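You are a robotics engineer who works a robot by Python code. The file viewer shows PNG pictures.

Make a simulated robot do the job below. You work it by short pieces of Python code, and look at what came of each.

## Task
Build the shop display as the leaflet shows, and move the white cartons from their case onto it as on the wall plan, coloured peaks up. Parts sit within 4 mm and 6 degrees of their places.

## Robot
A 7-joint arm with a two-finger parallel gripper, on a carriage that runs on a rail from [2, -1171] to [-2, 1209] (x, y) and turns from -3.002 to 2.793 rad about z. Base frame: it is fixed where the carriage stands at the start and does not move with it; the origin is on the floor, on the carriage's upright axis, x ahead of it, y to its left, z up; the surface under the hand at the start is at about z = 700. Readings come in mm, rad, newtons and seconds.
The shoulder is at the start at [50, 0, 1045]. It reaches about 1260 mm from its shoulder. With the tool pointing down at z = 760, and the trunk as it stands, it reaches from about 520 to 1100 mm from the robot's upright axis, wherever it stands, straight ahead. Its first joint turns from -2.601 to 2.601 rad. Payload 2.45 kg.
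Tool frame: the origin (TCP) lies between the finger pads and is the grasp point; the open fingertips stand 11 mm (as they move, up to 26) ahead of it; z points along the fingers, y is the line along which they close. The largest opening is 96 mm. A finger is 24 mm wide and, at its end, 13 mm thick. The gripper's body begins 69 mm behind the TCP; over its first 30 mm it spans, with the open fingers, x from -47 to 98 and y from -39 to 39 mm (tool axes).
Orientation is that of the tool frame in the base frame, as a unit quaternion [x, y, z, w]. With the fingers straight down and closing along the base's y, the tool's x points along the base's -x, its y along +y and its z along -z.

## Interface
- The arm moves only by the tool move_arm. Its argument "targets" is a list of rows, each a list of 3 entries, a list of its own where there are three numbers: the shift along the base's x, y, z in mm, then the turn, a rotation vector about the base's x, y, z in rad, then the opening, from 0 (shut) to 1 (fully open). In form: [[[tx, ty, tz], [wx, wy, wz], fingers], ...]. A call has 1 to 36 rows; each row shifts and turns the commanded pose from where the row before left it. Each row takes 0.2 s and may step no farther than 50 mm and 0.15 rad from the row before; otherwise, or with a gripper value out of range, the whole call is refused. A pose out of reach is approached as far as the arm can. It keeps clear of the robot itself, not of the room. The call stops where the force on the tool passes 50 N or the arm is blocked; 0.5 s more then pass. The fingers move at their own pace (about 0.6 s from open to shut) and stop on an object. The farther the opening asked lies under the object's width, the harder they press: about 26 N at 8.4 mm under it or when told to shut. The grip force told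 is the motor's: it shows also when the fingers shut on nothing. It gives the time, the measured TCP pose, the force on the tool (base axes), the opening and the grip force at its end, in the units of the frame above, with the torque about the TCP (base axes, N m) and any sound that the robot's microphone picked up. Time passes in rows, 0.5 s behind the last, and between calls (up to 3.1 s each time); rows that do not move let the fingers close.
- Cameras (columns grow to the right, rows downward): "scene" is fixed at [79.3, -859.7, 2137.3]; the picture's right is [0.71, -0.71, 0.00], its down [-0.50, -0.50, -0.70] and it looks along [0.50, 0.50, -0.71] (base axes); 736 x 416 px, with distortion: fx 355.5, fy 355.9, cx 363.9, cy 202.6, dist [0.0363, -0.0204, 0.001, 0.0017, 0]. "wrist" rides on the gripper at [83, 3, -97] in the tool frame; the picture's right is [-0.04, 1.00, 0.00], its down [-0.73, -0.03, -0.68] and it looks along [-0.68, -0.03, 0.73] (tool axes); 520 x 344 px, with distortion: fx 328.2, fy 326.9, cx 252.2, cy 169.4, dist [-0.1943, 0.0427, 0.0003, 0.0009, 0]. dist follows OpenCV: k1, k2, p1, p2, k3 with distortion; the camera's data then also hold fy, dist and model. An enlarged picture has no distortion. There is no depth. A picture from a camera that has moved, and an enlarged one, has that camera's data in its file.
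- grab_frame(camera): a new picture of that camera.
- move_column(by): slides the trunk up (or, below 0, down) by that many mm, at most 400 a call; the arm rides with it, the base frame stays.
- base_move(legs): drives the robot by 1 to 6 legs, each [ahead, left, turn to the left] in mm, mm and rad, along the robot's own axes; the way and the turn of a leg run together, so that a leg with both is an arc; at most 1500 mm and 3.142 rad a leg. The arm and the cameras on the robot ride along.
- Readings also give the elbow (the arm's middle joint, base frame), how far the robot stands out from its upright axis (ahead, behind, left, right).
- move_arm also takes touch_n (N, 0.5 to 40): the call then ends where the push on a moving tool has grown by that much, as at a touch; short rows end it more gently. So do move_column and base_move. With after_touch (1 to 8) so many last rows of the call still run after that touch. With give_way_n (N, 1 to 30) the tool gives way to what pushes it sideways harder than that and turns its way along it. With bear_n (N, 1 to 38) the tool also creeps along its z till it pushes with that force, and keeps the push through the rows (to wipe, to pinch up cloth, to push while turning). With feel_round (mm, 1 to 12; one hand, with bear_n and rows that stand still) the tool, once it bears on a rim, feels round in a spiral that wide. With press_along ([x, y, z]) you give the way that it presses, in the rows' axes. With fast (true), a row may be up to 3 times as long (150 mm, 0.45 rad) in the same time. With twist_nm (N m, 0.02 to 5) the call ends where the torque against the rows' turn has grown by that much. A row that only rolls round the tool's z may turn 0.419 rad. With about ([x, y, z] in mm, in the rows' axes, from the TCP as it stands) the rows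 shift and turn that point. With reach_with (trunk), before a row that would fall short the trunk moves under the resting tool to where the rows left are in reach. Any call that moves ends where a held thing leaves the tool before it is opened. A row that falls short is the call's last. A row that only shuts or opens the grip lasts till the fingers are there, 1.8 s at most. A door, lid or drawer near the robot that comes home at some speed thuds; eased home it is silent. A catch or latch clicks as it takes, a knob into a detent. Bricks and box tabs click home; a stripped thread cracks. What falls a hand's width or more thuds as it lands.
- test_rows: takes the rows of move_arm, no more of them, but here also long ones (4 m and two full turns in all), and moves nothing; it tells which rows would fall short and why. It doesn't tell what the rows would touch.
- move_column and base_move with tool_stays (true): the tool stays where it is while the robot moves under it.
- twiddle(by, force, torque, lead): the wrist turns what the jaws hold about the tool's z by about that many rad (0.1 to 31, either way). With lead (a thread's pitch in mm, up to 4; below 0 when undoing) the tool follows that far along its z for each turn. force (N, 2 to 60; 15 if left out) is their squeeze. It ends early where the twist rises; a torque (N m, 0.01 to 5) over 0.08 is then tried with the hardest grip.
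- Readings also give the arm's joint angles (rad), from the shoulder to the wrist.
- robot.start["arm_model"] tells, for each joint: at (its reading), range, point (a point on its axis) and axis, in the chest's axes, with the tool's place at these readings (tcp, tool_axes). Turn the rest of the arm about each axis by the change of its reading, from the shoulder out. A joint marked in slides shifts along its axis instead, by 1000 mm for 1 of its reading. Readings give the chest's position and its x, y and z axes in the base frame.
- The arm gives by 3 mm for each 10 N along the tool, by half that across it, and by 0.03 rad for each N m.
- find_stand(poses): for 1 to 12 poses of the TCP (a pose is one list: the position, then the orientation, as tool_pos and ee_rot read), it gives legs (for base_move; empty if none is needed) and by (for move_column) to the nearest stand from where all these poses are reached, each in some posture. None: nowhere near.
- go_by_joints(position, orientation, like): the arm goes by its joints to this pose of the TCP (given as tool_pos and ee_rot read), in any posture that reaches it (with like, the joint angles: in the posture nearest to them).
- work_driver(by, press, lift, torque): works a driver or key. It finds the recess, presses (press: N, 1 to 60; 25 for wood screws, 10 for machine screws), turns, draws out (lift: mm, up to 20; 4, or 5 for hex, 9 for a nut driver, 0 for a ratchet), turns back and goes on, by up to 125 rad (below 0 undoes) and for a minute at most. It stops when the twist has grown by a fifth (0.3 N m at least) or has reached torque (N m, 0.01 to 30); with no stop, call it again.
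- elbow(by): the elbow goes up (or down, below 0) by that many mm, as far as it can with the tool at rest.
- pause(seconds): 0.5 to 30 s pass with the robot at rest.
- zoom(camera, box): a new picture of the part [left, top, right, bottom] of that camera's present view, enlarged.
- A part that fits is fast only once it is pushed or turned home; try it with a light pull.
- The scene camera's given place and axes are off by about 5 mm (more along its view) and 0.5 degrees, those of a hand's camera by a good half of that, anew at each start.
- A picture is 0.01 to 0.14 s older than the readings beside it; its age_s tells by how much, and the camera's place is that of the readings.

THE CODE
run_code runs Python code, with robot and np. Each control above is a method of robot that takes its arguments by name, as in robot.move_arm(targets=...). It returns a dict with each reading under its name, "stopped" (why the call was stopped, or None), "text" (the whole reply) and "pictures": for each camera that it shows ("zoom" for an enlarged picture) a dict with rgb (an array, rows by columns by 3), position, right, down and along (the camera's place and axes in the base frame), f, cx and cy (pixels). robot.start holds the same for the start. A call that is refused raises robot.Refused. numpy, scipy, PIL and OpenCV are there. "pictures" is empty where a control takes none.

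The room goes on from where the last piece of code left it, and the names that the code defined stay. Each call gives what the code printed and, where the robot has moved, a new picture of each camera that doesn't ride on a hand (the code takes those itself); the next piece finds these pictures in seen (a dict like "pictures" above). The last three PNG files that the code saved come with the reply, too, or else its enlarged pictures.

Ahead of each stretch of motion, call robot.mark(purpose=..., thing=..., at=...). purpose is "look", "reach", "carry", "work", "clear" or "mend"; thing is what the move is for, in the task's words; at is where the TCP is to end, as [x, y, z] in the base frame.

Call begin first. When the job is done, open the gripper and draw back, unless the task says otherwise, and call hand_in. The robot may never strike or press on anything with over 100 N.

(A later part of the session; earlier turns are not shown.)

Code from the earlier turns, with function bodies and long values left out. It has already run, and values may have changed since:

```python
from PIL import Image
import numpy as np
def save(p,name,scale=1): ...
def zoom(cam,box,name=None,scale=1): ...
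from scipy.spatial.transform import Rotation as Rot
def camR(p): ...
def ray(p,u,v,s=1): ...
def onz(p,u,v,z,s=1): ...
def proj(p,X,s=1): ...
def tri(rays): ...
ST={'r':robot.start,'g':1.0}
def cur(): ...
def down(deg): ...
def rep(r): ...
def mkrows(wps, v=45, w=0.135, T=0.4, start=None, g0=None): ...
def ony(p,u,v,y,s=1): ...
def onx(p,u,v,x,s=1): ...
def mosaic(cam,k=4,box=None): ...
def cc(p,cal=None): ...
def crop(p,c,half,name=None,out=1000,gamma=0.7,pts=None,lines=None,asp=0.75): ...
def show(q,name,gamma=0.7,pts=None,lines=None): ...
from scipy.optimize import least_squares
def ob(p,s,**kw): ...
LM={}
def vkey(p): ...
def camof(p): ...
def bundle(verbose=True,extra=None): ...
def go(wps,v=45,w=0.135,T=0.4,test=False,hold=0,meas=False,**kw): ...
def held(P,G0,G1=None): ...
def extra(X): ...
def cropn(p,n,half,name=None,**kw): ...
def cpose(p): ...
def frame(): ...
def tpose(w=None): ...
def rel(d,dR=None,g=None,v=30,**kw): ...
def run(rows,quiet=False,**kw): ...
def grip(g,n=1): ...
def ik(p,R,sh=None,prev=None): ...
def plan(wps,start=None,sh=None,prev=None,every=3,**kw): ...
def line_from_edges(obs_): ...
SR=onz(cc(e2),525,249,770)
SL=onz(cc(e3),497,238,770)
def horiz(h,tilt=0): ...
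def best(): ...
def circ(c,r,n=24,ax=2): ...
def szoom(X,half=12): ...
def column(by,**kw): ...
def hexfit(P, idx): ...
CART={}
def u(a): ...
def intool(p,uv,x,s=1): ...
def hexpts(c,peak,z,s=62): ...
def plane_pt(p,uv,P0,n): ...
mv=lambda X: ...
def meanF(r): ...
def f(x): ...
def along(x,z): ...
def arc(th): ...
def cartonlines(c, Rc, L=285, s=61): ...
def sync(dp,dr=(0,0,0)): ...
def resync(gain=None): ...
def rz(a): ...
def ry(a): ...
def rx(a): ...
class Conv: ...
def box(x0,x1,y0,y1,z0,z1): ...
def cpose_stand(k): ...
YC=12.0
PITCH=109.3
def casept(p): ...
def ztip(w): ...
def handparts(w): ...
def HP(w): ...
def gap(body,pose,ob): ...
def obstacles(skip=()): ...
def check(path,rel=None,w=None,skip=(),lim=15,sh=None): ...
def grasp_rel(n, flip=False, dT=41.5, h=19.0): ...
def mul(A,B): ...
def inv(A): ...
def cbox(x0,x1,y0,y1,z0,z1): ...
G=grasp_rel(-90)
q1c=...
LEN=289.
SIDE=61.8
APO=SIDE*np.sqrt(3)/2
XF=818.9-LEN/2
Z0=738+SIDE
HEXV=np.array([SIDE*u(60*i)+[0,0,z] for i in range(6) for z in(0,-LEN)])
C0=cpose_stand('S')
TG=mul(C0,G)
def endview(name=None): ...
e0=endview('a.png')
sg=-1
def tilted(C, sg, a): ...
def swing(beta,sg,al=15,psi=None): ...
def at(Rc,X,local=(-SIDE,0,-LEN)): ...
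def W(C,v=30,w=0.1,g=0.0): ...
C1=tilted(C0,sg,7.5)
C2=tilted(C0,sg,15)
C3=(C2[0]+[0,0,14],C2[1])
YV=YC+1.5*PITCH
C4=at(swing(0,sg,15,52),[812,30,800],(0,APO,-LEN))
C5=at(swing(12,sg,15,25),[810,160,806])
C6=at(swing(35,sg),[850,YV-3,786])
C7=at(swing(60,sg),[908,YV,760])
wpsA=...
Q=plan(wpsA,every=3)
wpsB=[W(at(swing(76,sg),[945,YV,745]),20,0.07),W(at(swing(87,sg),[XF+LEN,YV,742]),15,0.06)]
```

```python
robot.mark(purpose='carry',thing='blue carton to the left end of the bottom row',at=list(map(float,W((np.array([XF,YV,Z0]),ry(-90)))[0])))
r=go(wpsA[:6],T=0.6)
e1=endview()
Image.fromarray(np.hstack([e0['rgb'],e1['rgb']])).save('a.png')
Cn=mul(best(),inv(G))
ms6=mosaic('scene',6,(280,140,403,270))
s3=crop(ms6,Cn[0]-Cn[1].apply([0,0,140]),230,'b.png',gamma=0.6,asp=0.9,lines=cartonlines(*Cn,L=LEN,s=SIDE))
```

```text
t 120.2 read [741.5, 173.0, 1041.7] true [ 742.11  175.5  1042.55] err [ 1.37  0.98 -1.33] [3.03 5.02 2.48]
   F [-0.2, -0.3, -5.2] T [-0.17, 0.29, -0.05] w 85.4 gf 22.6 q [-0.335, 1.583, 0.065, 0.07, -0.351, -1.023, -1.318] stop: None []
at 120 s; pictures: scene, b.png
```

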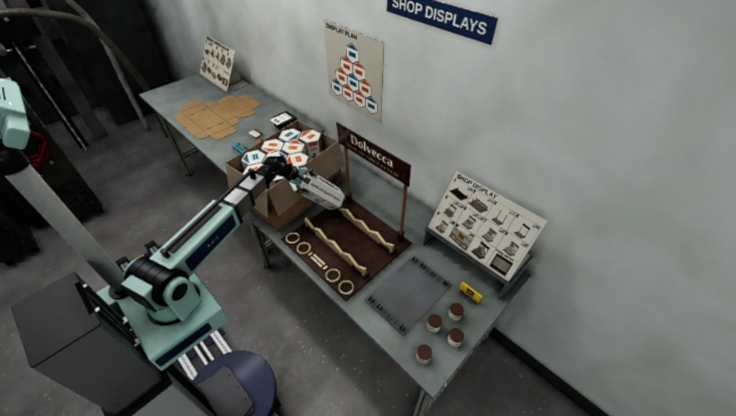

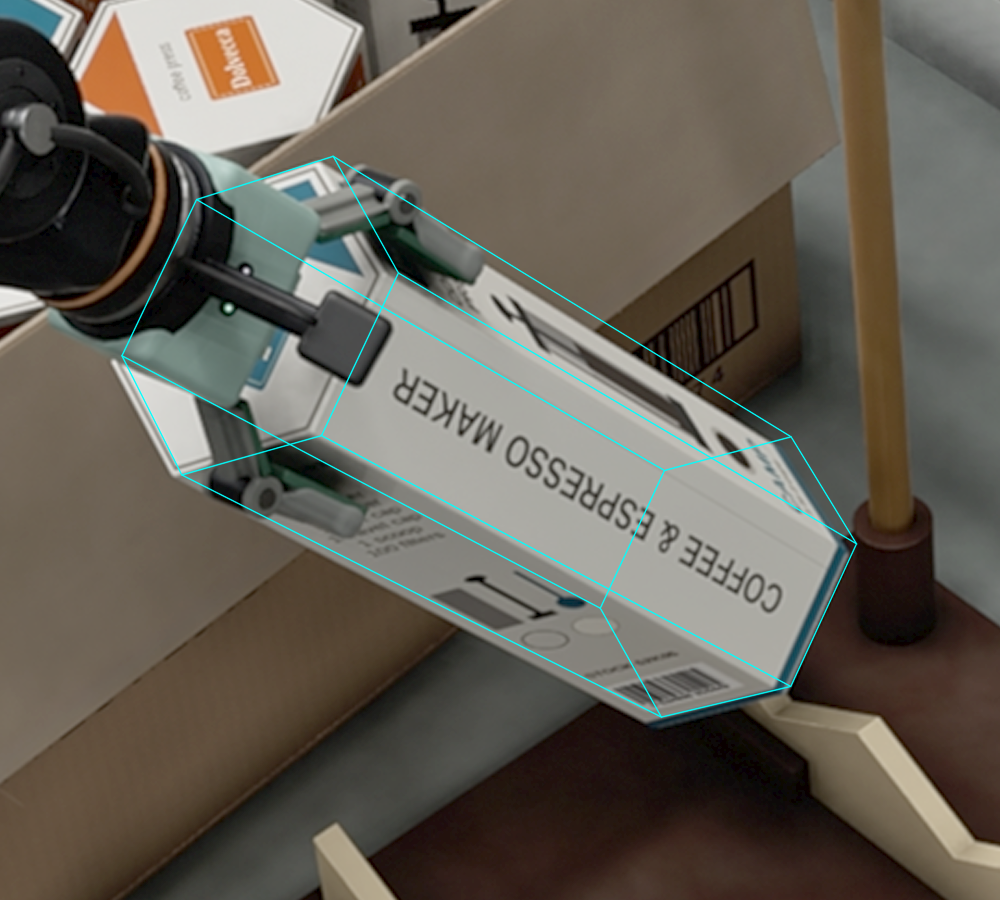

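```python
r=go(wpsA[6:],T=0.5)
e2=endview()
Image.fromarray(np.hstack([e1['rgb'],e2['rgb']])).resize((1600,544)).save('a.png')
Cn=mul(best(),inv(G))
ms6=mosaic('scene',6,(280,160,403,270))
s3=crop(ms6,Cn[0]-Cn[1].apply([0,0,140]),230,'b.png',gamma=0.6,asp=0.9,lines=cartonlines(*Cn,L=LEN,s=SIDE))
```

```text
t 122.4 read [697.5, 150.4, 951.0] true [695.67 151.43 951.07] err [-7.31 -0.44  1.78] [2.21 9.28 4.98]
   F [-12.5, -4.3, 5.3] T [-0.15, 0.57, 0.04] w 83.4 gf 21.8 q [-0.33, 1.269, 0.023, 0.026, -0.935, -0.394, -0.635] stop: None []
at 122 s; pictures: scene, a.png, b.png
```

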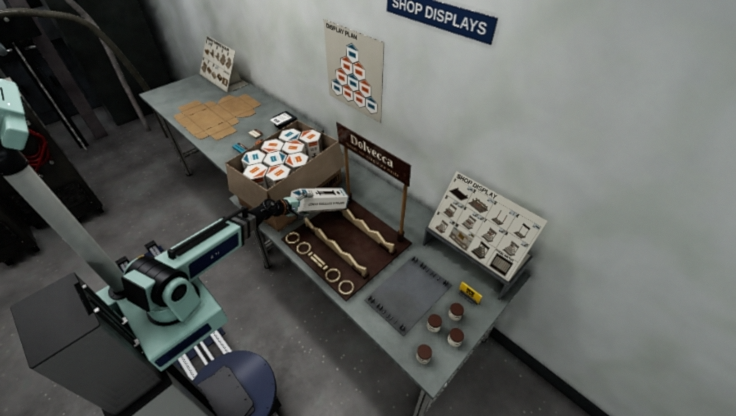

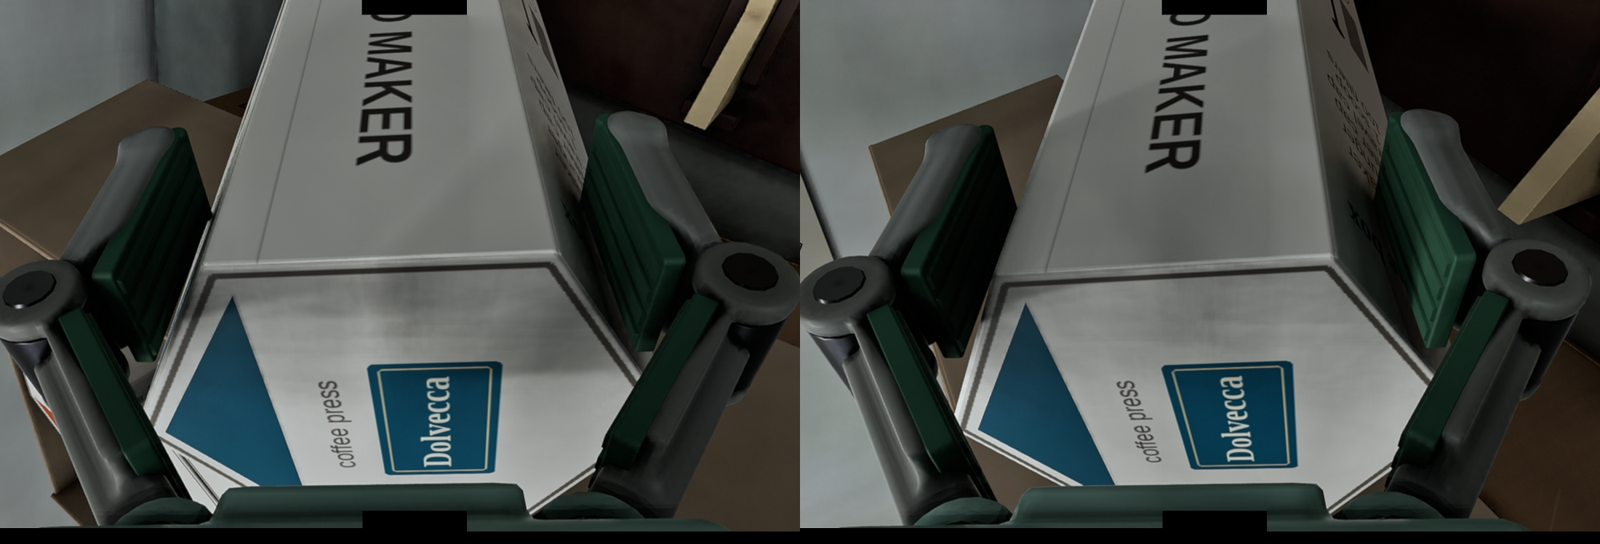

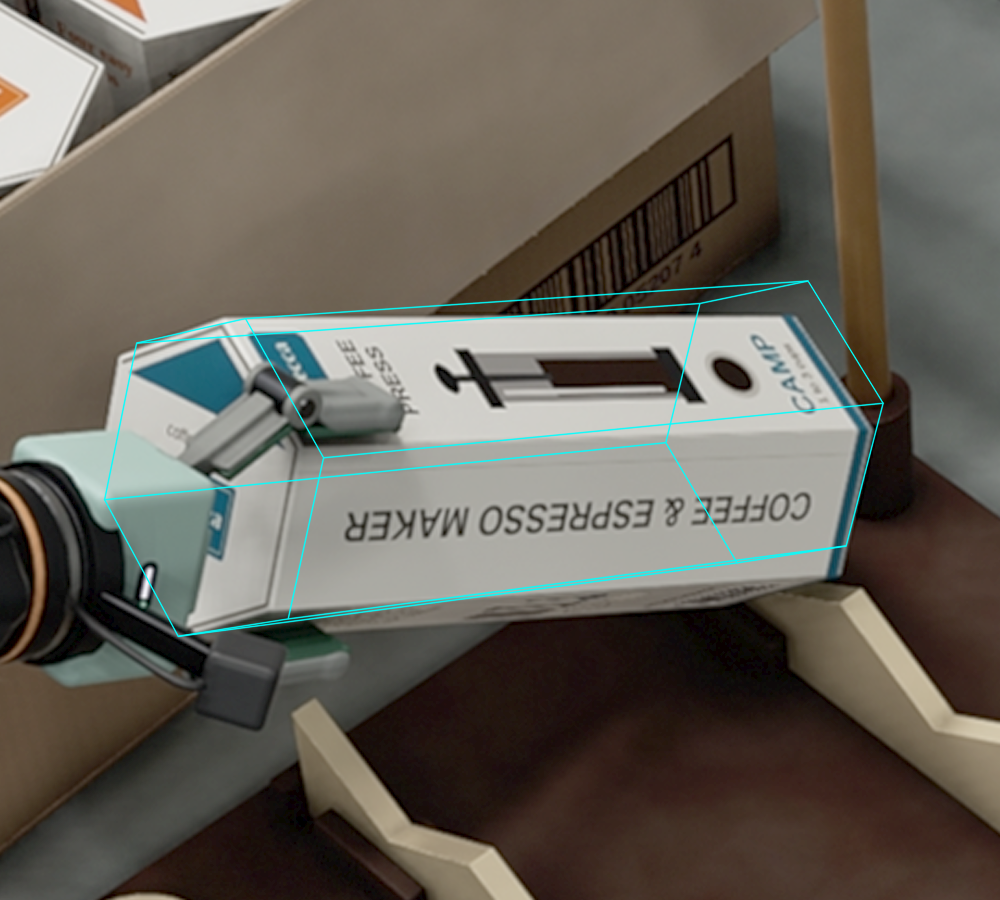

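```python
robot.mark(purpose='mend',thing='blue carton: ease off the back rail',at=list(map(float,ST['cmd'][0]+[-9,0,1])))
r=rel([-9,-1,1],g=0.0,v=8,T=0.2,hold=2); print(meanF(r))
e3=endview('a.png')
Cn=mul(best(),inv(G))
ms6=mosaic('scene',6,(280,160,423,300))
s3=crop(ms6,Cn[0]-Cn[1].apply([0,0,140]),230,'b.png',gamma=0.6,asp=0.9)
s4=crop(ms6,[850,-170,740],200,'c.png',gamma=0.55,pts=[LM[k] for k in LM if k.startswith('BR')],lines=[circ(SR,17)])
```

```text
t 124.1 read [694.3, 151.1, 949.8] true [693.09 151.62 948.4 ] err [-0.9   0.76 -1.89] [ 2.95 10.    2.17]
   F [-0.4, 0.2, -5.2] T [-0.24, 0.55, 0.01] w 83.4 gf 22.4 q [-0.332, 1.265, 0.021, 0.024, -0.951, -0.394, -0.618] stop: None []
['mean force: [-0.76, -0.31, -3.79]']
at 124 s; pictures: scene, a.png, b.png, c.png
```

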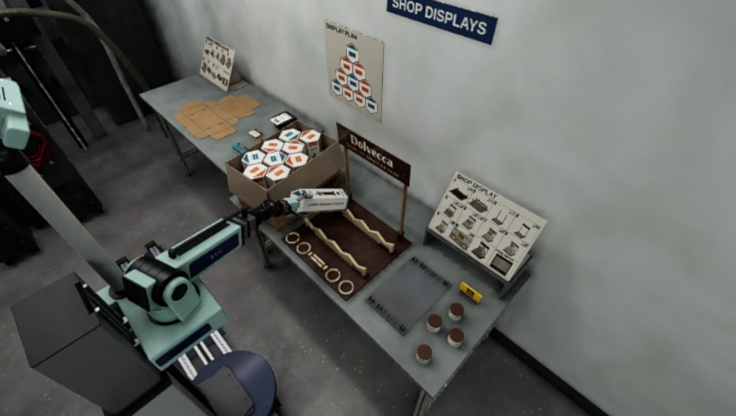

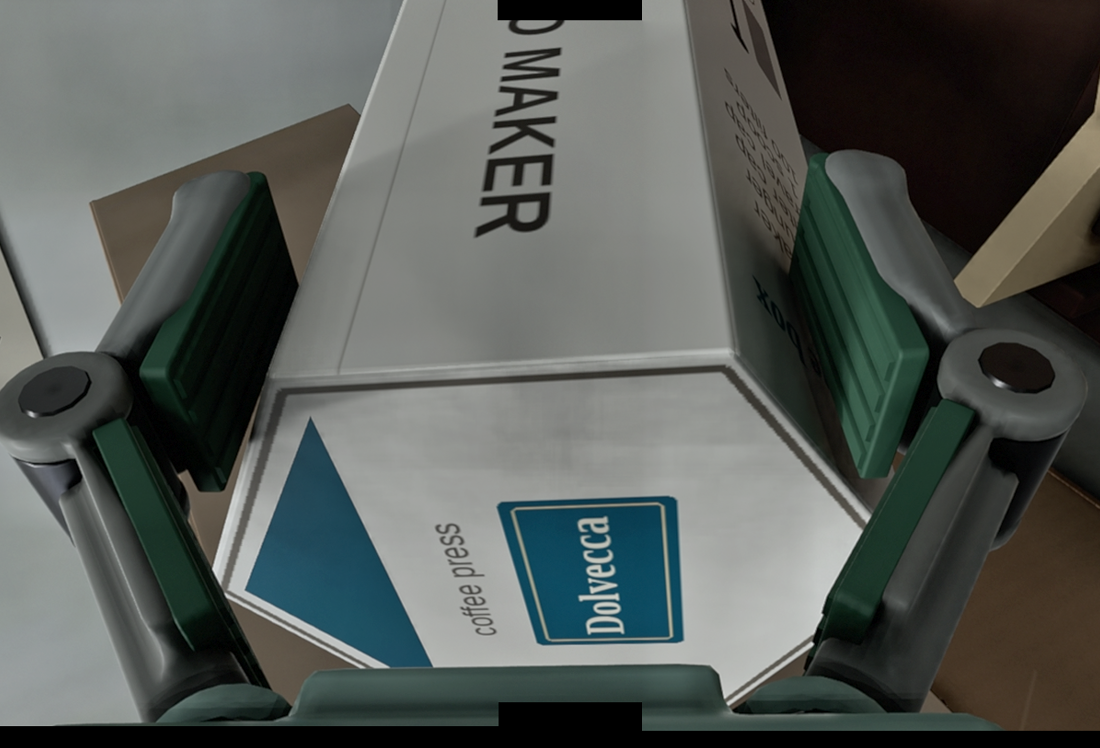

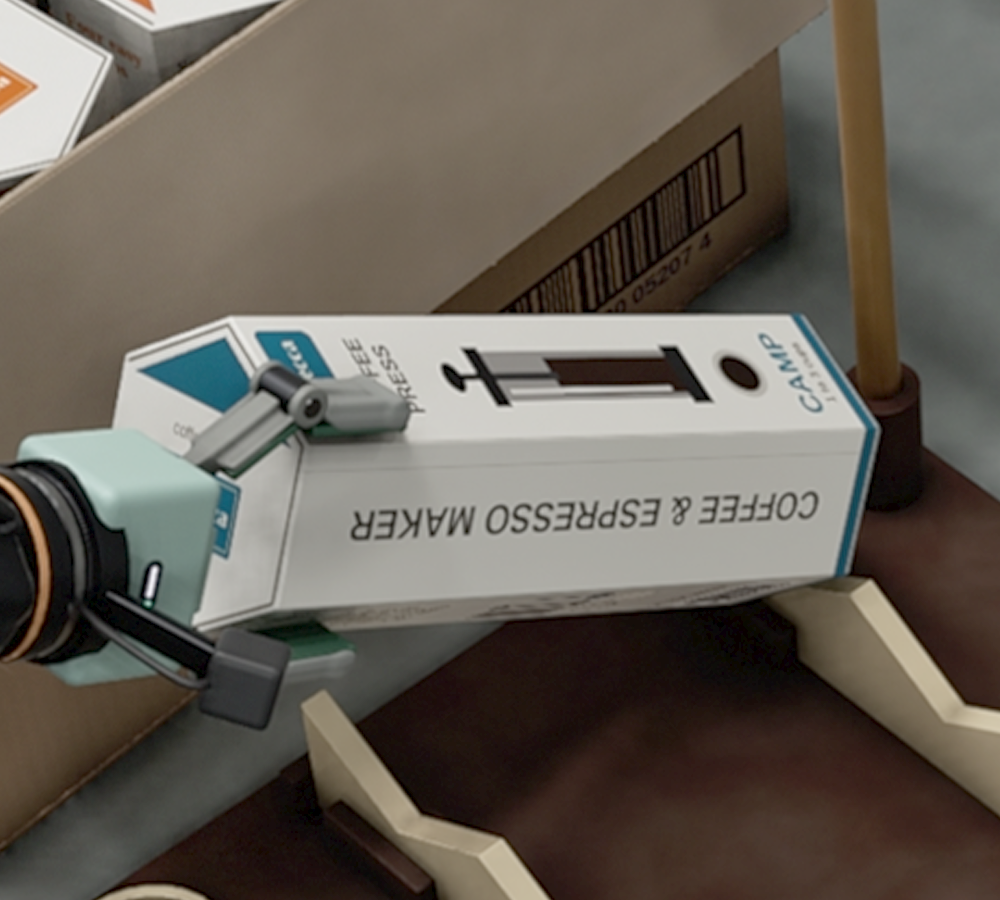

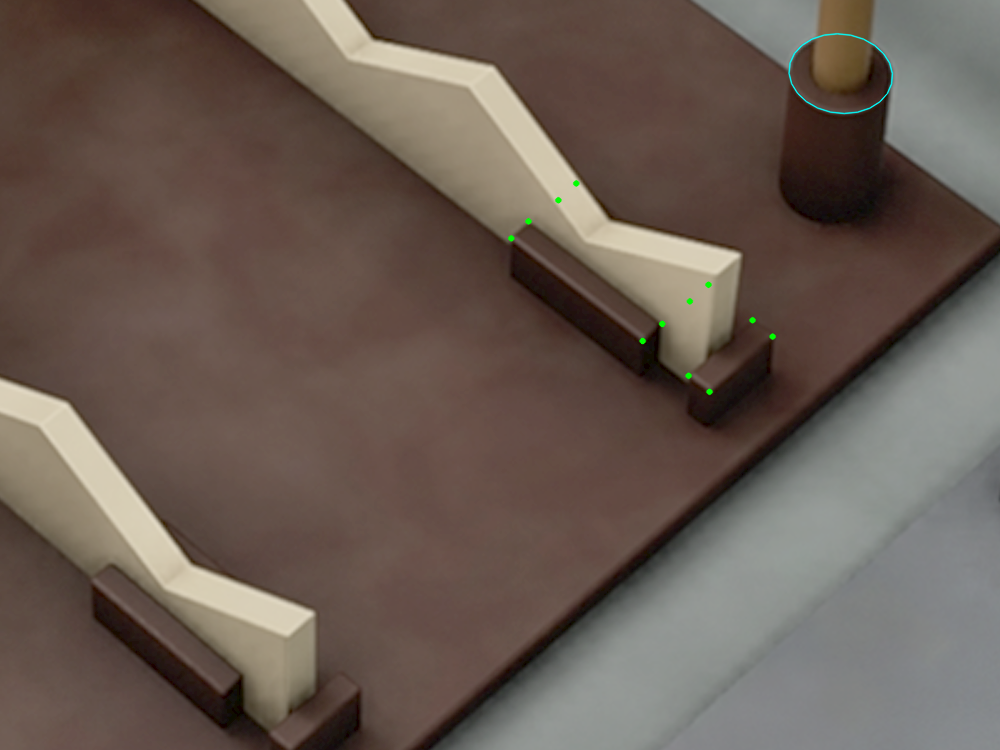

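```python
C0i=inv(C0)
def tocart(uv): X=onz(cc(q1c),*uv,998.7); return (C0i[0]+C0i[1].apply(X))
print([tocart(v) for v in [(491,380),(403,546),(545,660),(615,463),(749,461),(736,604),(623,606),(470,349),(798,338)]])
def fitpose(C,obs):
    def P(x): return (C[0]+x[:3],Rot.from_rotvec(x[3:]*0.005)*C[1])
    def f(x):
        c=P(x); return np.concatenate([(proj(cc(p),c[0]+c[1].apply(m))[0]-uv)/(p['f']*(0.0008 if camof(p)=='scene' else 0.003)) for p,m,uv in obs])
    s=least_squares(f,np.zeros(6),loss='soft_l1'); print('fit max',np.abs(s.fun).max()); return P(s.x)
def hv(a,z=0): return SIDE*u(a)+[0,0,z]
tp_=[tocart(v) for v in [(491,380),(403,546),(615,463),(749,461),(736,604),(623,606)]]
obs=[(s3,hv(0),(230,316)),(s3,hv(60),(125,354)),(s3,hv(-60),(305,443)),(s3,hv(-120),(280,610)),(s3,hv(0,-LEN),(803,315)),(s3,hv(-60,-LEN),(879,427)),(s3,hv(-120,-LEN),(848,576)),(e3,hv(-60),(270,378)),(e3,hv(-120),(736,351))]+[(e3,m,uv) for m,uv in zip(tp_,[(311,416),(246,590),(497,502),(677,495),(684,644),(535,646)])]
Cm=fitpose(Cn,obs)
d=mul(inv(Cn),Cm); print('in hand shift',d[0],d[1].as_rotvec(degrees=True))
print('low vertex',Cm[0]+Cm[1].apply(hv(180,-LEN)),'top centre',Cm[0],'axis',-Cm[1].apply([0,0,1]),'y',Cm[1].apply([0,1,0]))
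```

```text
[array([ 27.08, -44.69,   0.  ]), array([54.38,  0.48,  0.  ]), array([26.87, 46.54,  0.  ]), array([  4.84, -23.23,   0.  ]), array([-22.6 , -22.91,   0.  ]), array([-22.77,  23.98,   0.  ]), array([ 5.06, 23.94,  0.  ]), array([ 29.82, -51.61,   0.  ]), array([-29.24, -51.97,   0.  ])]
fit max 2.516735788387321
in hand shift [-1.15  6.75 -3.01] [-1.46  2.96  5.08]
low vertex [889.47 167.23 746.7 ] top centre [677.56 199.38 950.17] axis [ 0.85 -0.07 -0.53] y [-0.06  0.97 -0.22]
at 124 s; pictures: none, as the robot has not moved
```

```python
G=mul(inv(Cm),ST['cmd'])
robot.mark(purpose='carry',thing='blue carton to the left end of the bottom row',at=list(map(float,W((np.array([XF,YV,Z0]),ry(-90)))[0])))
wpsB=[W(at(swing(62,sg),[893,YV,766]),14,0.05),W(at(swing(76,sg),[945,YV,760]),18,0.06),W(at(swing(87,sg),[XF+LEN-1,YV,750]),15,0.05)]
Q2=plan(wpsB,every=3); _=check(ST['path'],inv(G),84,skip=('S',),lim=20)
r=go(wpsB,T=0.5)
e4=endview('a.png')
Cn=mul(ST['cmd'],inv(G))
ms6=mosaic('scene',6,(280,170,403,270))
s3=crop(ms6,Cn[0]-Cn[1].apply([0,0,140]),230,'b.png',gamma=0.6,asp=0.9,lines=cartonlines(*Cn,L=LEN,s=SIDE)[:2])
```

```text
[694. 151. 950.] [ -0.34   1.26 505.03  -0.98  -0.4   -0.58]
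[684. 145. 949.] [ -0.33   1.22 491.19  -1.22  -0.33  -0.28]
[688. 138. 914.] [ -0.31   1.1  507.46  -2.11  -0.33   0.65]
[695. 132. 869.] [ -0.29   0.96 546.03  -2.59  -0.54   1.16]
[694. 129. 828.] [ -0.29   0.87 584.56  -2.74  -0.74   1.34]
[694. 129. 825.] [ -0.29   0.86 588.6   -2.75  -0.76   1.35]
rows 13 min [ -0.34   0.86 489.97  -2.75  -0.76  -0.58] max [ -0.29   1.26 588.6   -0.98  -0.3    1.35] step [ 0.01  0.05 14.15  0.34  0.07  0.35]
close: [(1.1, 1, ('CARTON', 'br4')), (6.6, 13, ('fingp', 'fr3')), (8.3, 0, ('CARTON', 'br3')), (17.4, 9, ('CARTON', 'poleL')), (19.1, 13, ('CARTON', 'fr4'))]
t 127.6 read [693.6, 126.0, 823.1] true [693.44 128.96 823.72] err [-0.39  0.38 -0.84] [-2.09 12.9  -2.86]
   F [-0.2, -0.1, -5.0] T [-0.21, 0.62, -0.03] w 79.1 gf 23.6 q [-0.281, 0.86, 0.061, 0.066, -2.747, -0.745, 1.349] stop: None []
at 128 s; pictures: scene, a.png, b.png
```

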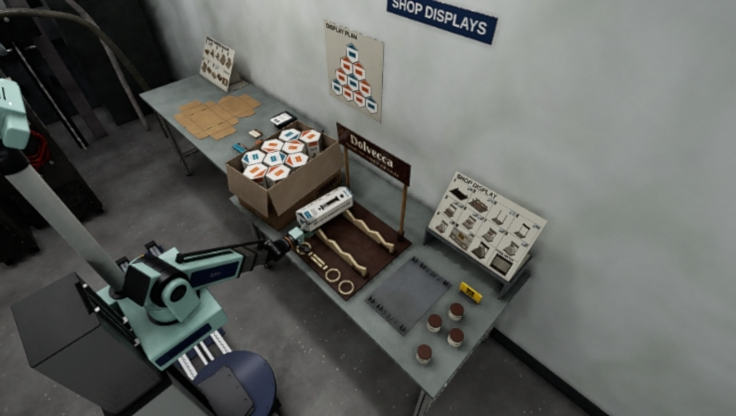

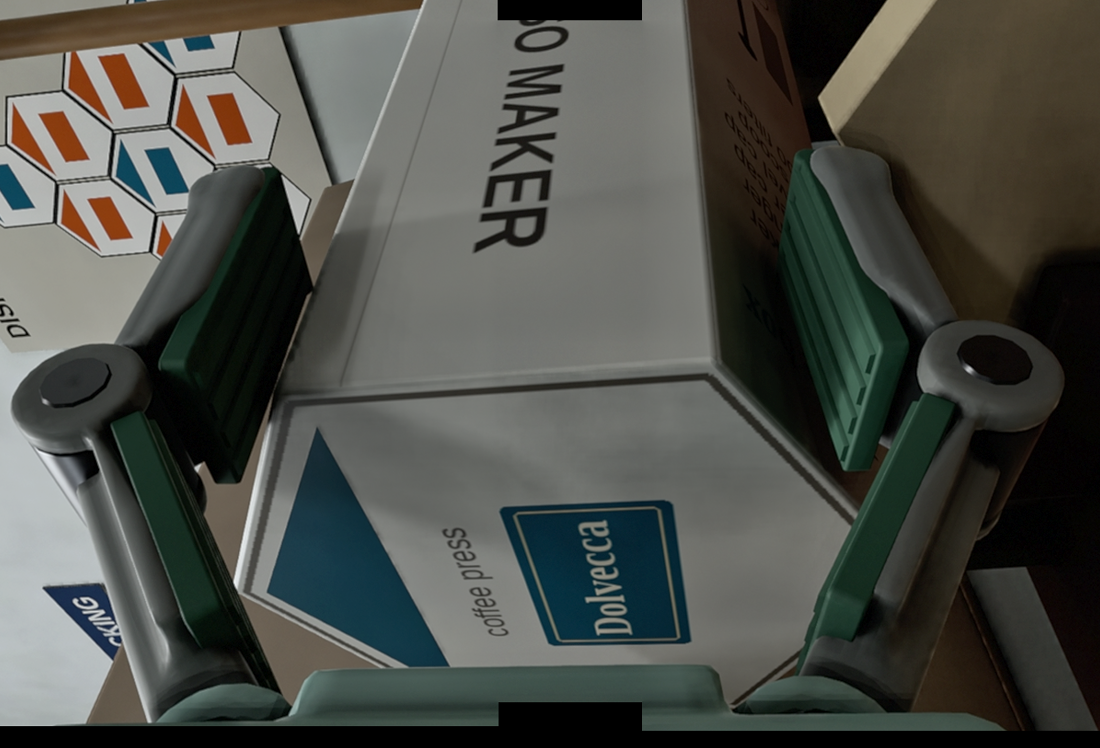

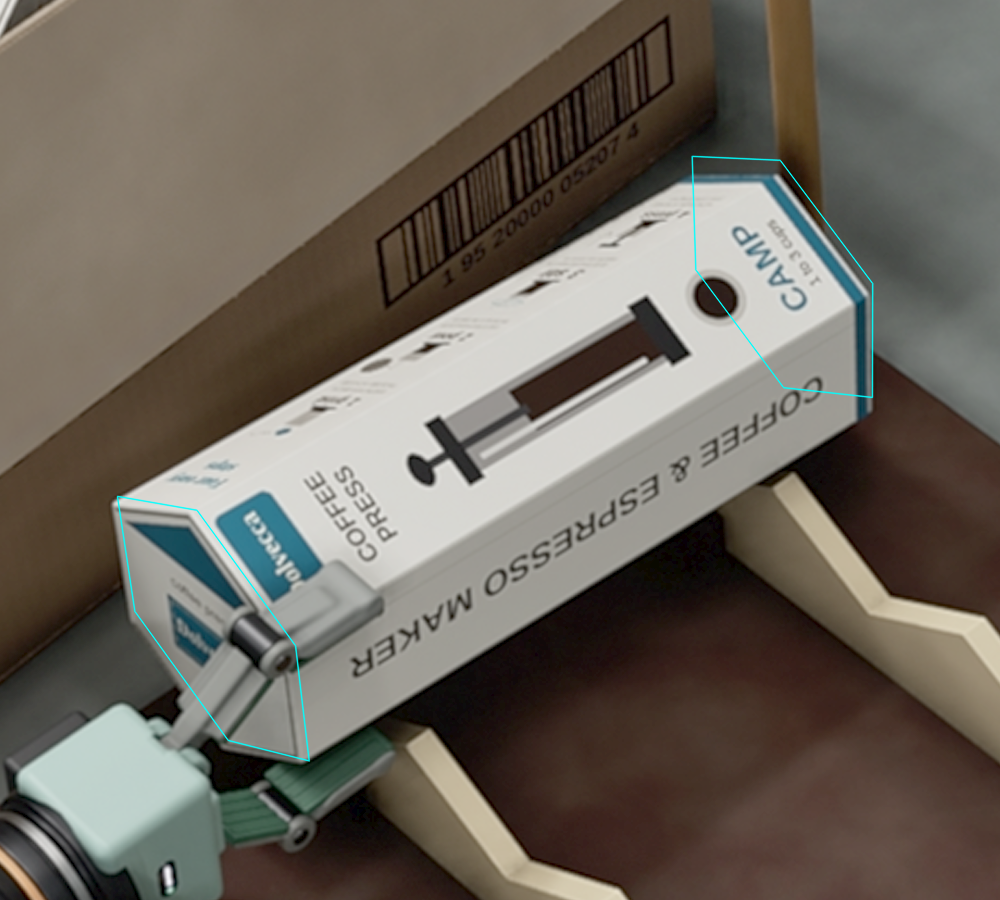

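```python
obs=[(s3,hv(0),(190,510)),(s3,hv(60),(112,503)),(s3,hv(-120),(306,764)),(s3,hv(0,-LEN),(776,175)),(s3,hv(60,-LEN),(689,178)),(s3,hv(-60,-LEN),(870,293)),(s3,hv(-120,-LEN),(872,412)),(e4,hv(-60),(276,396)),(e4,hv(-120),(718,360)),(e4,hv(0),(234,596))]+[(e4,m,uv) for m,uv in zip(tp_,[(318,427),(266,595),(499,507),(673,499),(692,644),(548,647)])]
Cm=fitpose(Cn,obs)
d=mul(inv(Cn),Cm); print('in hand shift',d[0],d[1].as_rotvec(degrees=True))
print('low vertex',Cm[0]+Cm[1].apply(hv(180,-LEN)),'top centre',Cm[0],'axis',-Cm[1].apply([0,0,1]),'y',Cm[1].apply([0,1,0]))
G=mul(inv(Cm),ST['cmd'])
Cf=(np.array([XF,YV,Z0]),ry(-90))
wpsC=[W(at(ry(-88.5),[XF+LEN,YV,738.5]),8,0.03),W((Cf[0]+[0,0,0.5],Cf[1]),6,0.02)]
Q2=plan(wpsC,every=2,T=0.3); _=check(ST['path'],inv(G),79,skip=('S',),lim=10)
```

```text
fit max 3.54946688113633
in hand shift [-0.02  2.75 -0.96] [-0.26  2.08  3.56]
low vertex [960.39 173.08 739.81] top centre [677.85 179.63 826.22] axis [ 1.   -0.01 -0.09] y [-0.    1.   -0.08]
[694. 129. 825.] [ -0.29   0.86 588.53  -2.75  -0.76   1.35]
[693. 128. 818.] [ -0.28   0.84 595.11  -2.77  -0.79   1.39]
[693. 126. 807.] [ -0.28   0.82 606.89  -2.79  -0.85   1.45]
[691. 125. 798.] [ -0.28   0.8  617.02  -2.81  -0.89   1.48]
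[691. 125. 796.] [ -0.28   0.8  618.62  -2.81  -0.9    1.48]
rows 7 min [ -0.29   0.8  588.53  -2.81  -0.9    1.35] max [ -0.28   0.86 618.62  -2.75  -0.76   1.48] step [0.   0.01 5.94 0.01 0.03 0.03]
close: [(0.4, 7, ('CARTON', 'br3')), (0.4, 7, ('CARTON', 'br4')), (0.4, 7, ('CARTON', 'fr3')), (0.4, 7, ('CARTON', 'fr4')), (3.1, 5, ('fingp', 'fr3')), (9.6, 7, ('linkp', 'rings'))]
at 128 s; pictures: none, as the robot has not moved
```

```python
r=go(wpsC,T=0.3,hold=2); print(meanF(r))
Cn=Cf
ms6=mosaic('scene',6,(280,170,403,270))
s3=crop(ms6,Cn[0]-Cn[1].apply([0,0,140]),230,'b.png',gamma=0.6,asp=0.9,lines=cartonlines(*Cn,L=LEN,s=SIDE)[:2])
e5=endview('a.png')
```

```text
t 129.5 read [689.7, 122.6, 799.1] true [689.02 123.71 800.29] err [-1.78 -1.46  4.11] [ 4.04 -1.49 -7.03]
   F [0.6, -2.5, 5.6] T [-0.12, 0.33, 0.01] w 78.2 gf 21.6 q [-0.278, 0.798, 0.077, 0.08, -2.805, -0.902, 1.484] stop: None []
['mean force: [-0.08, -1.64, 4.84]']
at 130 s; pictures: scene, b.png, a.png
```

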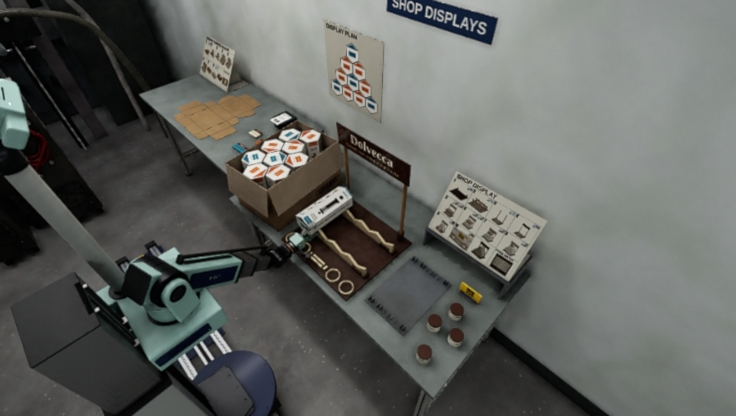

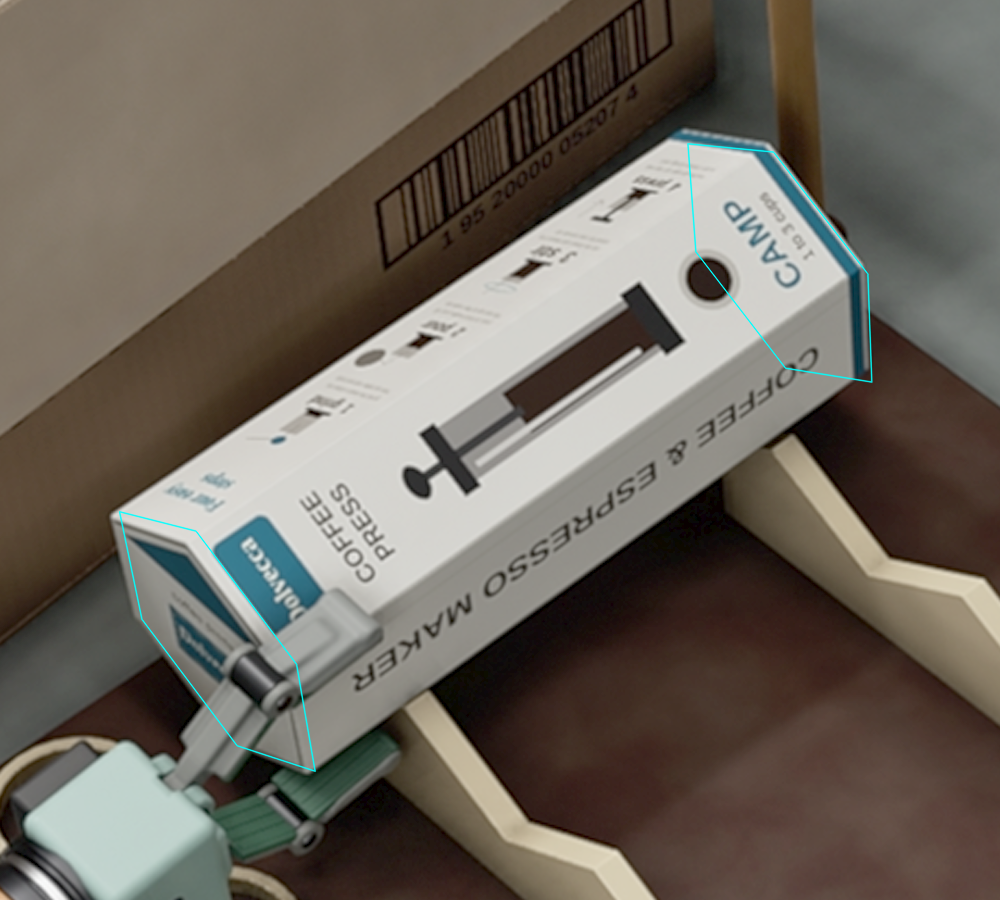

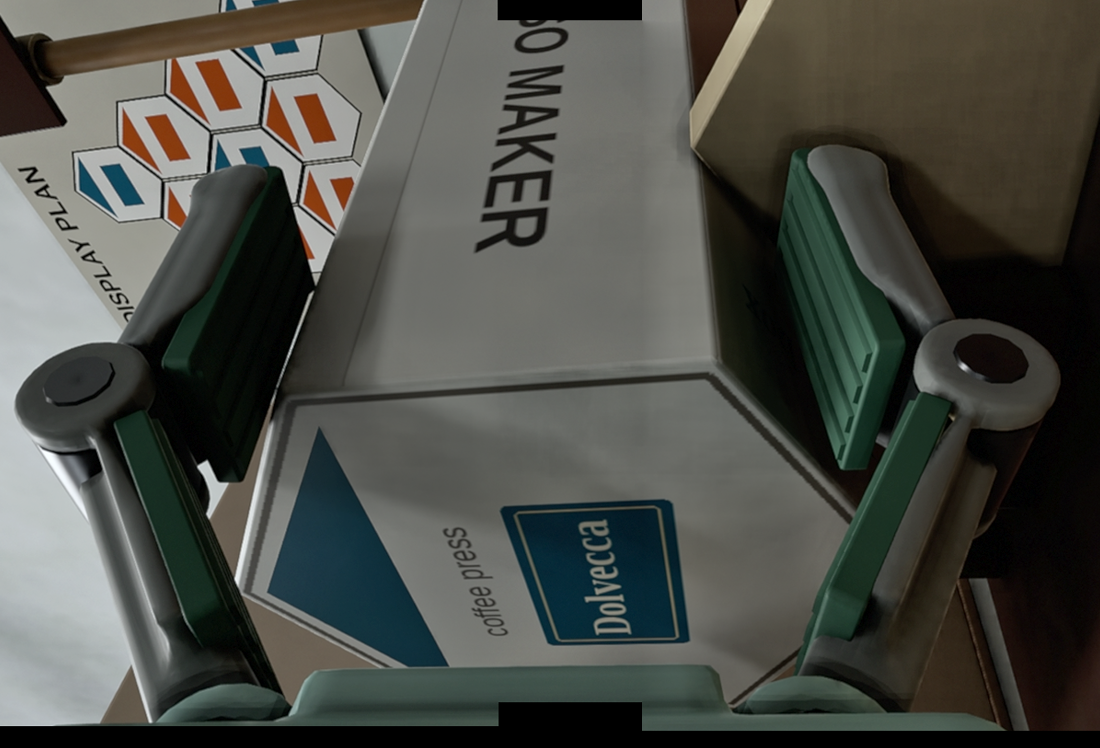

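```python
robot.mark(purpose='clear',thing='blue carton at the left end',at=[640,124,805])
r=grip(0.95)
ms6=mosaic('scene',6,(280,170,403,270))
s3=crop(ms6,Cf[0]-Cf[1].apply([0,0,140]),230,'b.png',gamma=0.6,asp=0.9,out=1300)
e6=endview('a.png')
```

```text
t 132.4 read [690.1, 122.3, 802.4] true [689.13 123.5  803.53] err [-1.67 -1.67  7.35] [ 0.13 -1.4   2.76]
   F [0.0, -1.0, -0.2] T [0.0, -0.02, -0.02] w 91.1 gf 0.1 q [-0.272, 0.803, 0.075, 0.079, -2.819, -0.895, 1.491] stop: None []
at 132 s; pictures: scene, b.png, a.png
```

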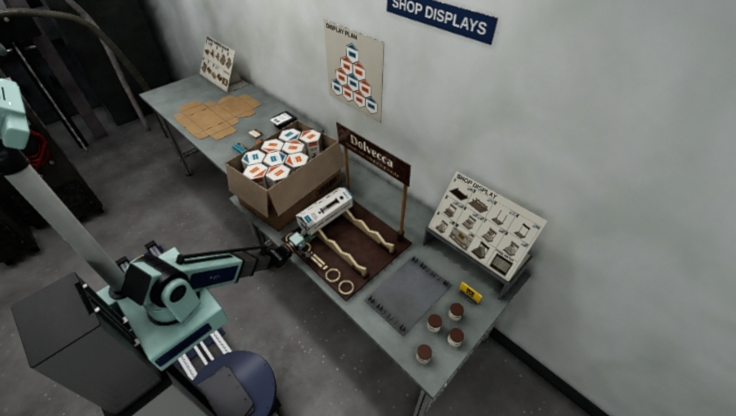

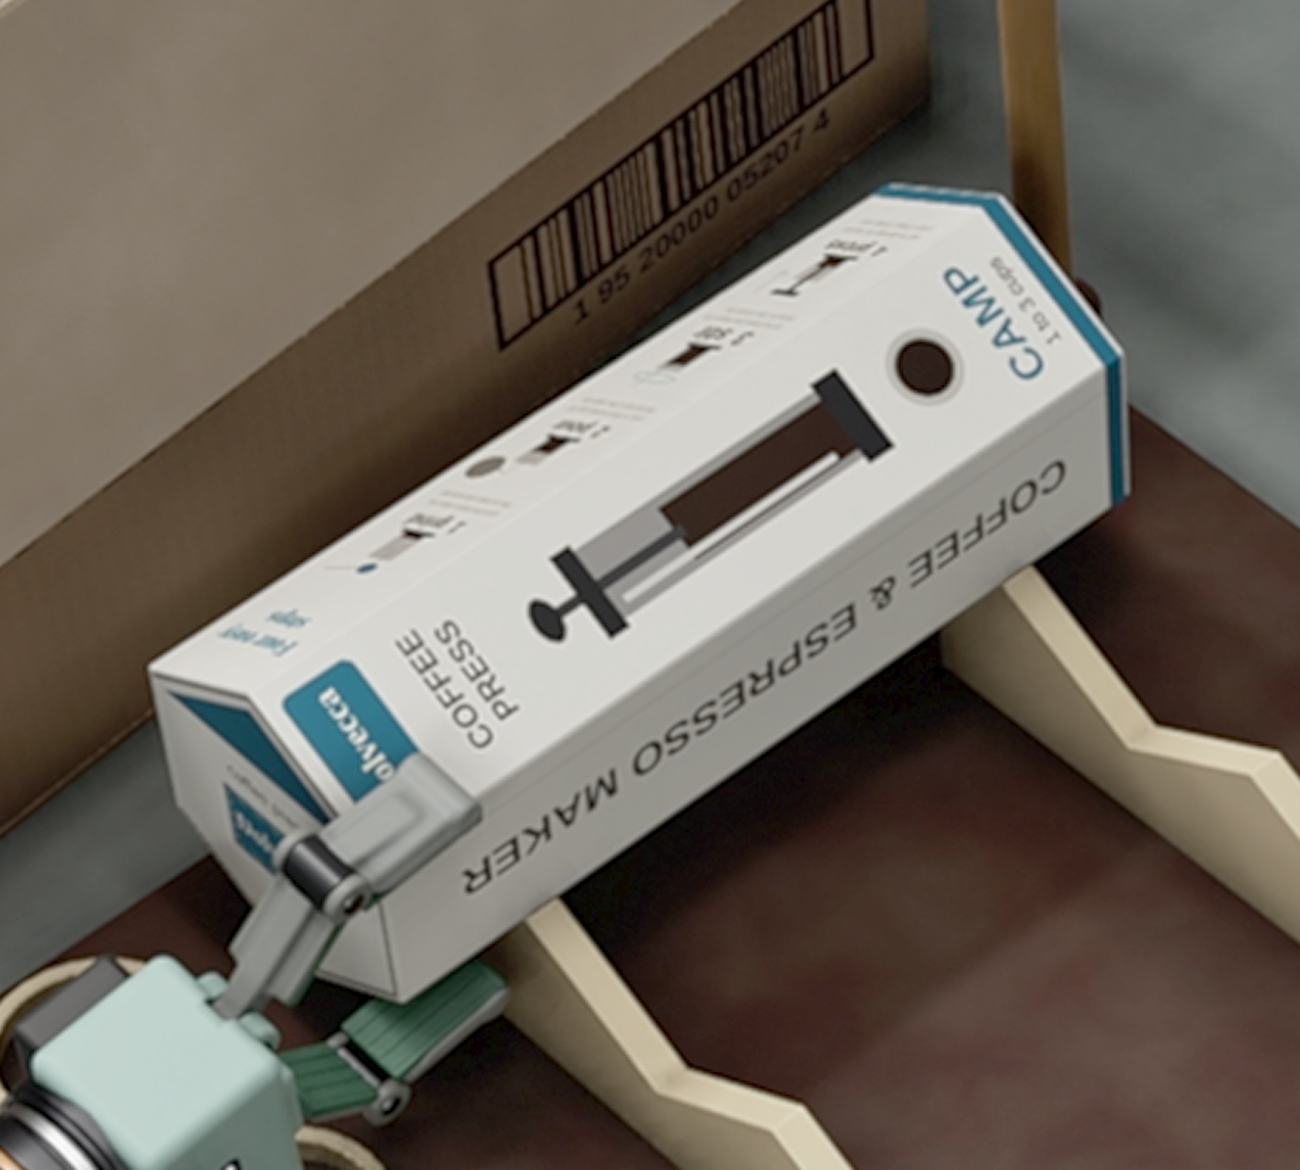

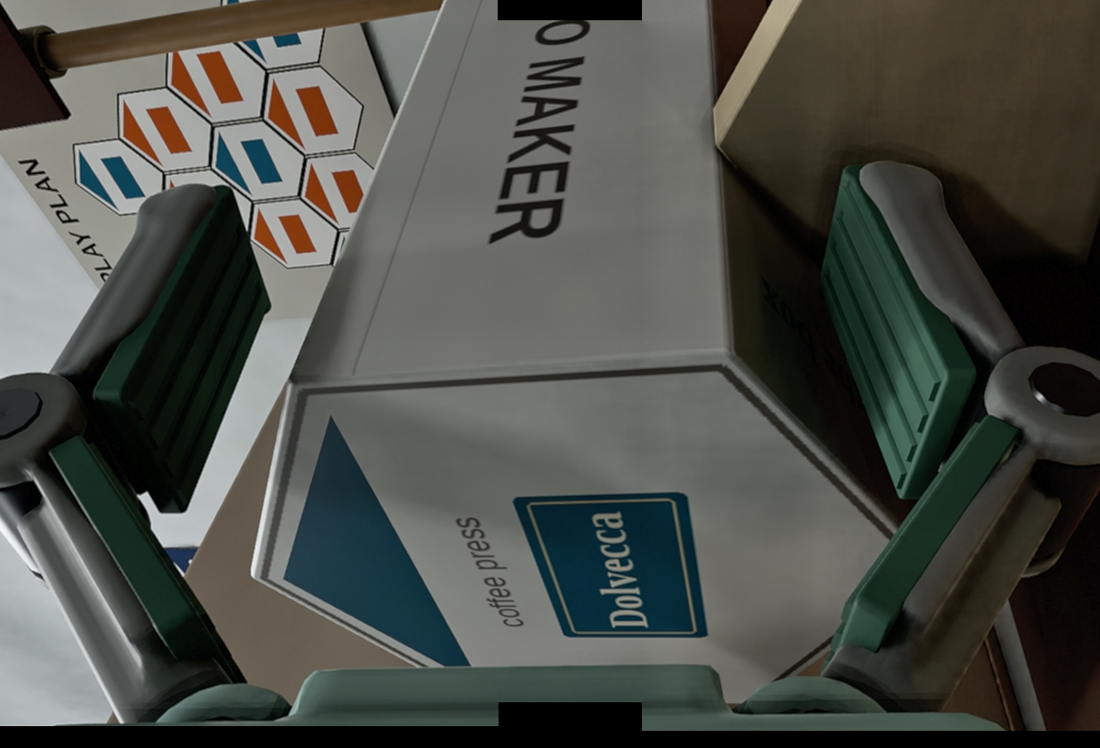

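```python
sc=[(hv(0),(247,687)),(hv(60),(148,668)),(hv(-120),(402,1003)),(hv(120),(177,801)),(hv(0,-LEN),(1002,194)),(hv(60,-LEN),(892,180)),(hv(-60,-LEN),(1126,352)),(hv(-120,-LEN),(1131,494))]
for m,uv in sc:
    X=Cf[0]+Cf[1].apply(m); print(X,ony(cc(s3),*uv,X[1]),onz(cc(s3),*uv,X[2]))
obs=[(e6,hv(-60),(290,379)),(e6,hv(-120),(730,351)),(e6,hv(0),(250,574))]+[(e6,m,uv) for m,uv in zip(tp_,[(330,417),(285,580),(513,497),(687,491),(708,637),(563,638)])]
Cm=fitpose(Cf,obs); print(Cm[0],(Cm[1]*Cf[1].inv()).as_rotvec(degrees=True))
Cm=fitpose(Cf,obs+[(s3,m,uv) for m,uv in sc]); print(Cm[0],(Cm[1]*Cf[1].inv()).as_rotvec(degrees=True))
```

```text
[674.4  175.95 861.6 ] [672.29 175.95 864.46] [673.62 178.28 861.6 ]
[674.4  229.47 830.7 ] [671.99 229.47 831.13] [672.19 229.83 830.7 ]
[674.4  122.43 768.9 ] [672.01 122.43 770.46] [672.69 123.56 768.9 ]
[674.4  229.47 768.9 ] [672.38 229.47 772.09] [673.76 232.02 768.9 ]
[963.4  175.95 861.6 ] [962.27 175.95 863.63] [963.68 177.61 861.6 ]
[963.4  229.47 830.7 ] [962.88 229.47 833.77] [964.97 232.05 830.7 ]
[963.4  122.43 830.7 ] [962.8  122.43 832.67] [964.14 123.92 830.7 ]
[963.4  122.43 768.9 ] [962.71 122.43 770.32] [963.63 123.46 768.9 ]
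fit max 1.9346153672555455
[675.73 175.25 806.92] [ 0.06 -0.05  0.4 ]
fit max 2.6929024582432977
[674.19 173.52 806.29] [-0.51  0.91  0.48]
at 132 s; pictures: none, as the robot has not moved
```

```python
print('rail peak front corner',onx(cc(e6),717,148,717.6),'expected y 121.3 z 769.5')
e7=crop(mosaic('wrist',4,(250,40,520,200)),[717.6,110,750],330,'a.png',gamma=0.5,lines=[[[717.6,YC+PITCH*(i/2),769.5 if i%2==0 else 738] for i in range(-1,5)],[[717.6,-100,710],[717.6,152,710]],[[708,152.5,710],[708,152.5,730],[717,152.5,730]]])
e8=crop(mosaic('wrist',4,(0,40,250,200)),[990,202,1100],330,'b.png',gamma=0.5,lines=[[[SL[0],SL[1],800],[SL[0],SL[1],1110]],[[982.5,100,1110],[982.5,231.7,1110],[982.5,231.7,1228]]])
```

```text
rail peak front corner [717.6  118.62 775.98] expected y 121.3 z 769.5
at 132 s; pictures: a.png, b.png
```

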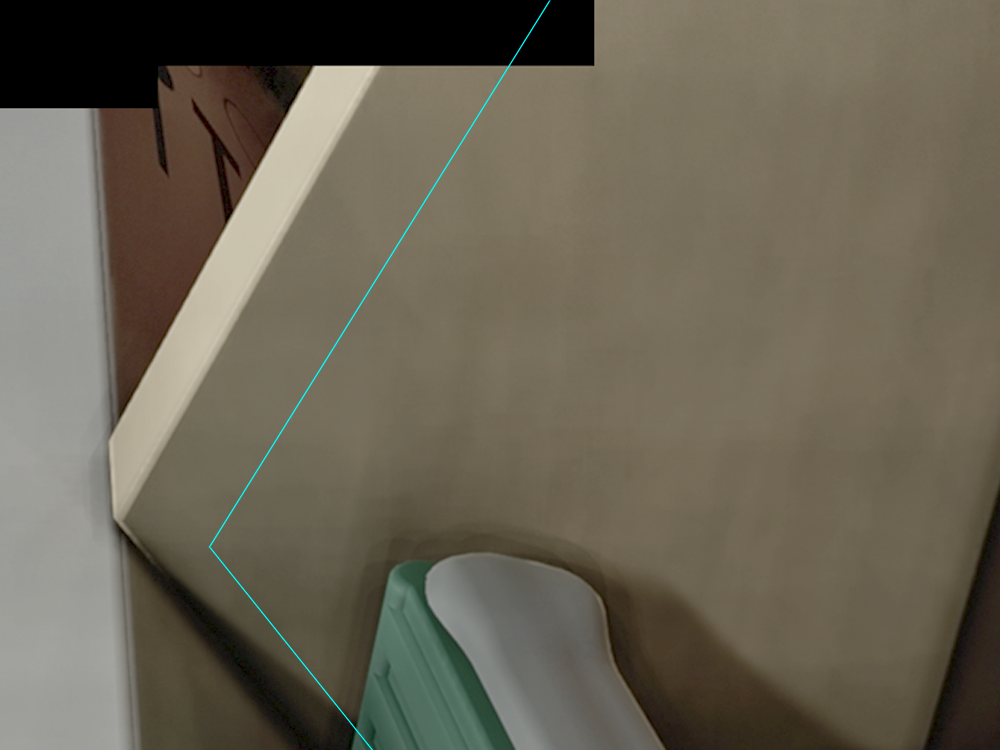

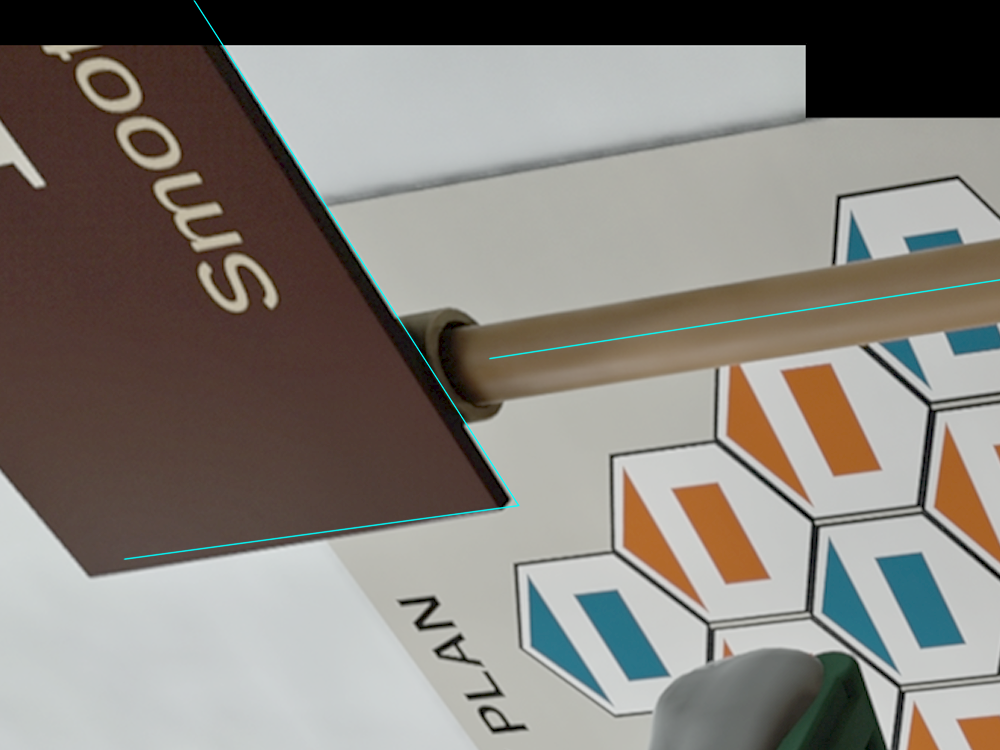

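```python
ms7=mosaic('scene',6,(300,110,423,290))
u1=crop(ms7,[985,215,1170],110,'a.png',gamma=0.6,asp=1.0)
u2=crop(ms7,[723,-50,760],170,'b.png',gamma=0.6)
u3=crop(ms7,[914,-90,760],130,'c.png',gamma=0.6)
```

```text
at 132 s; pictures: a.png, b.png, c.png
```

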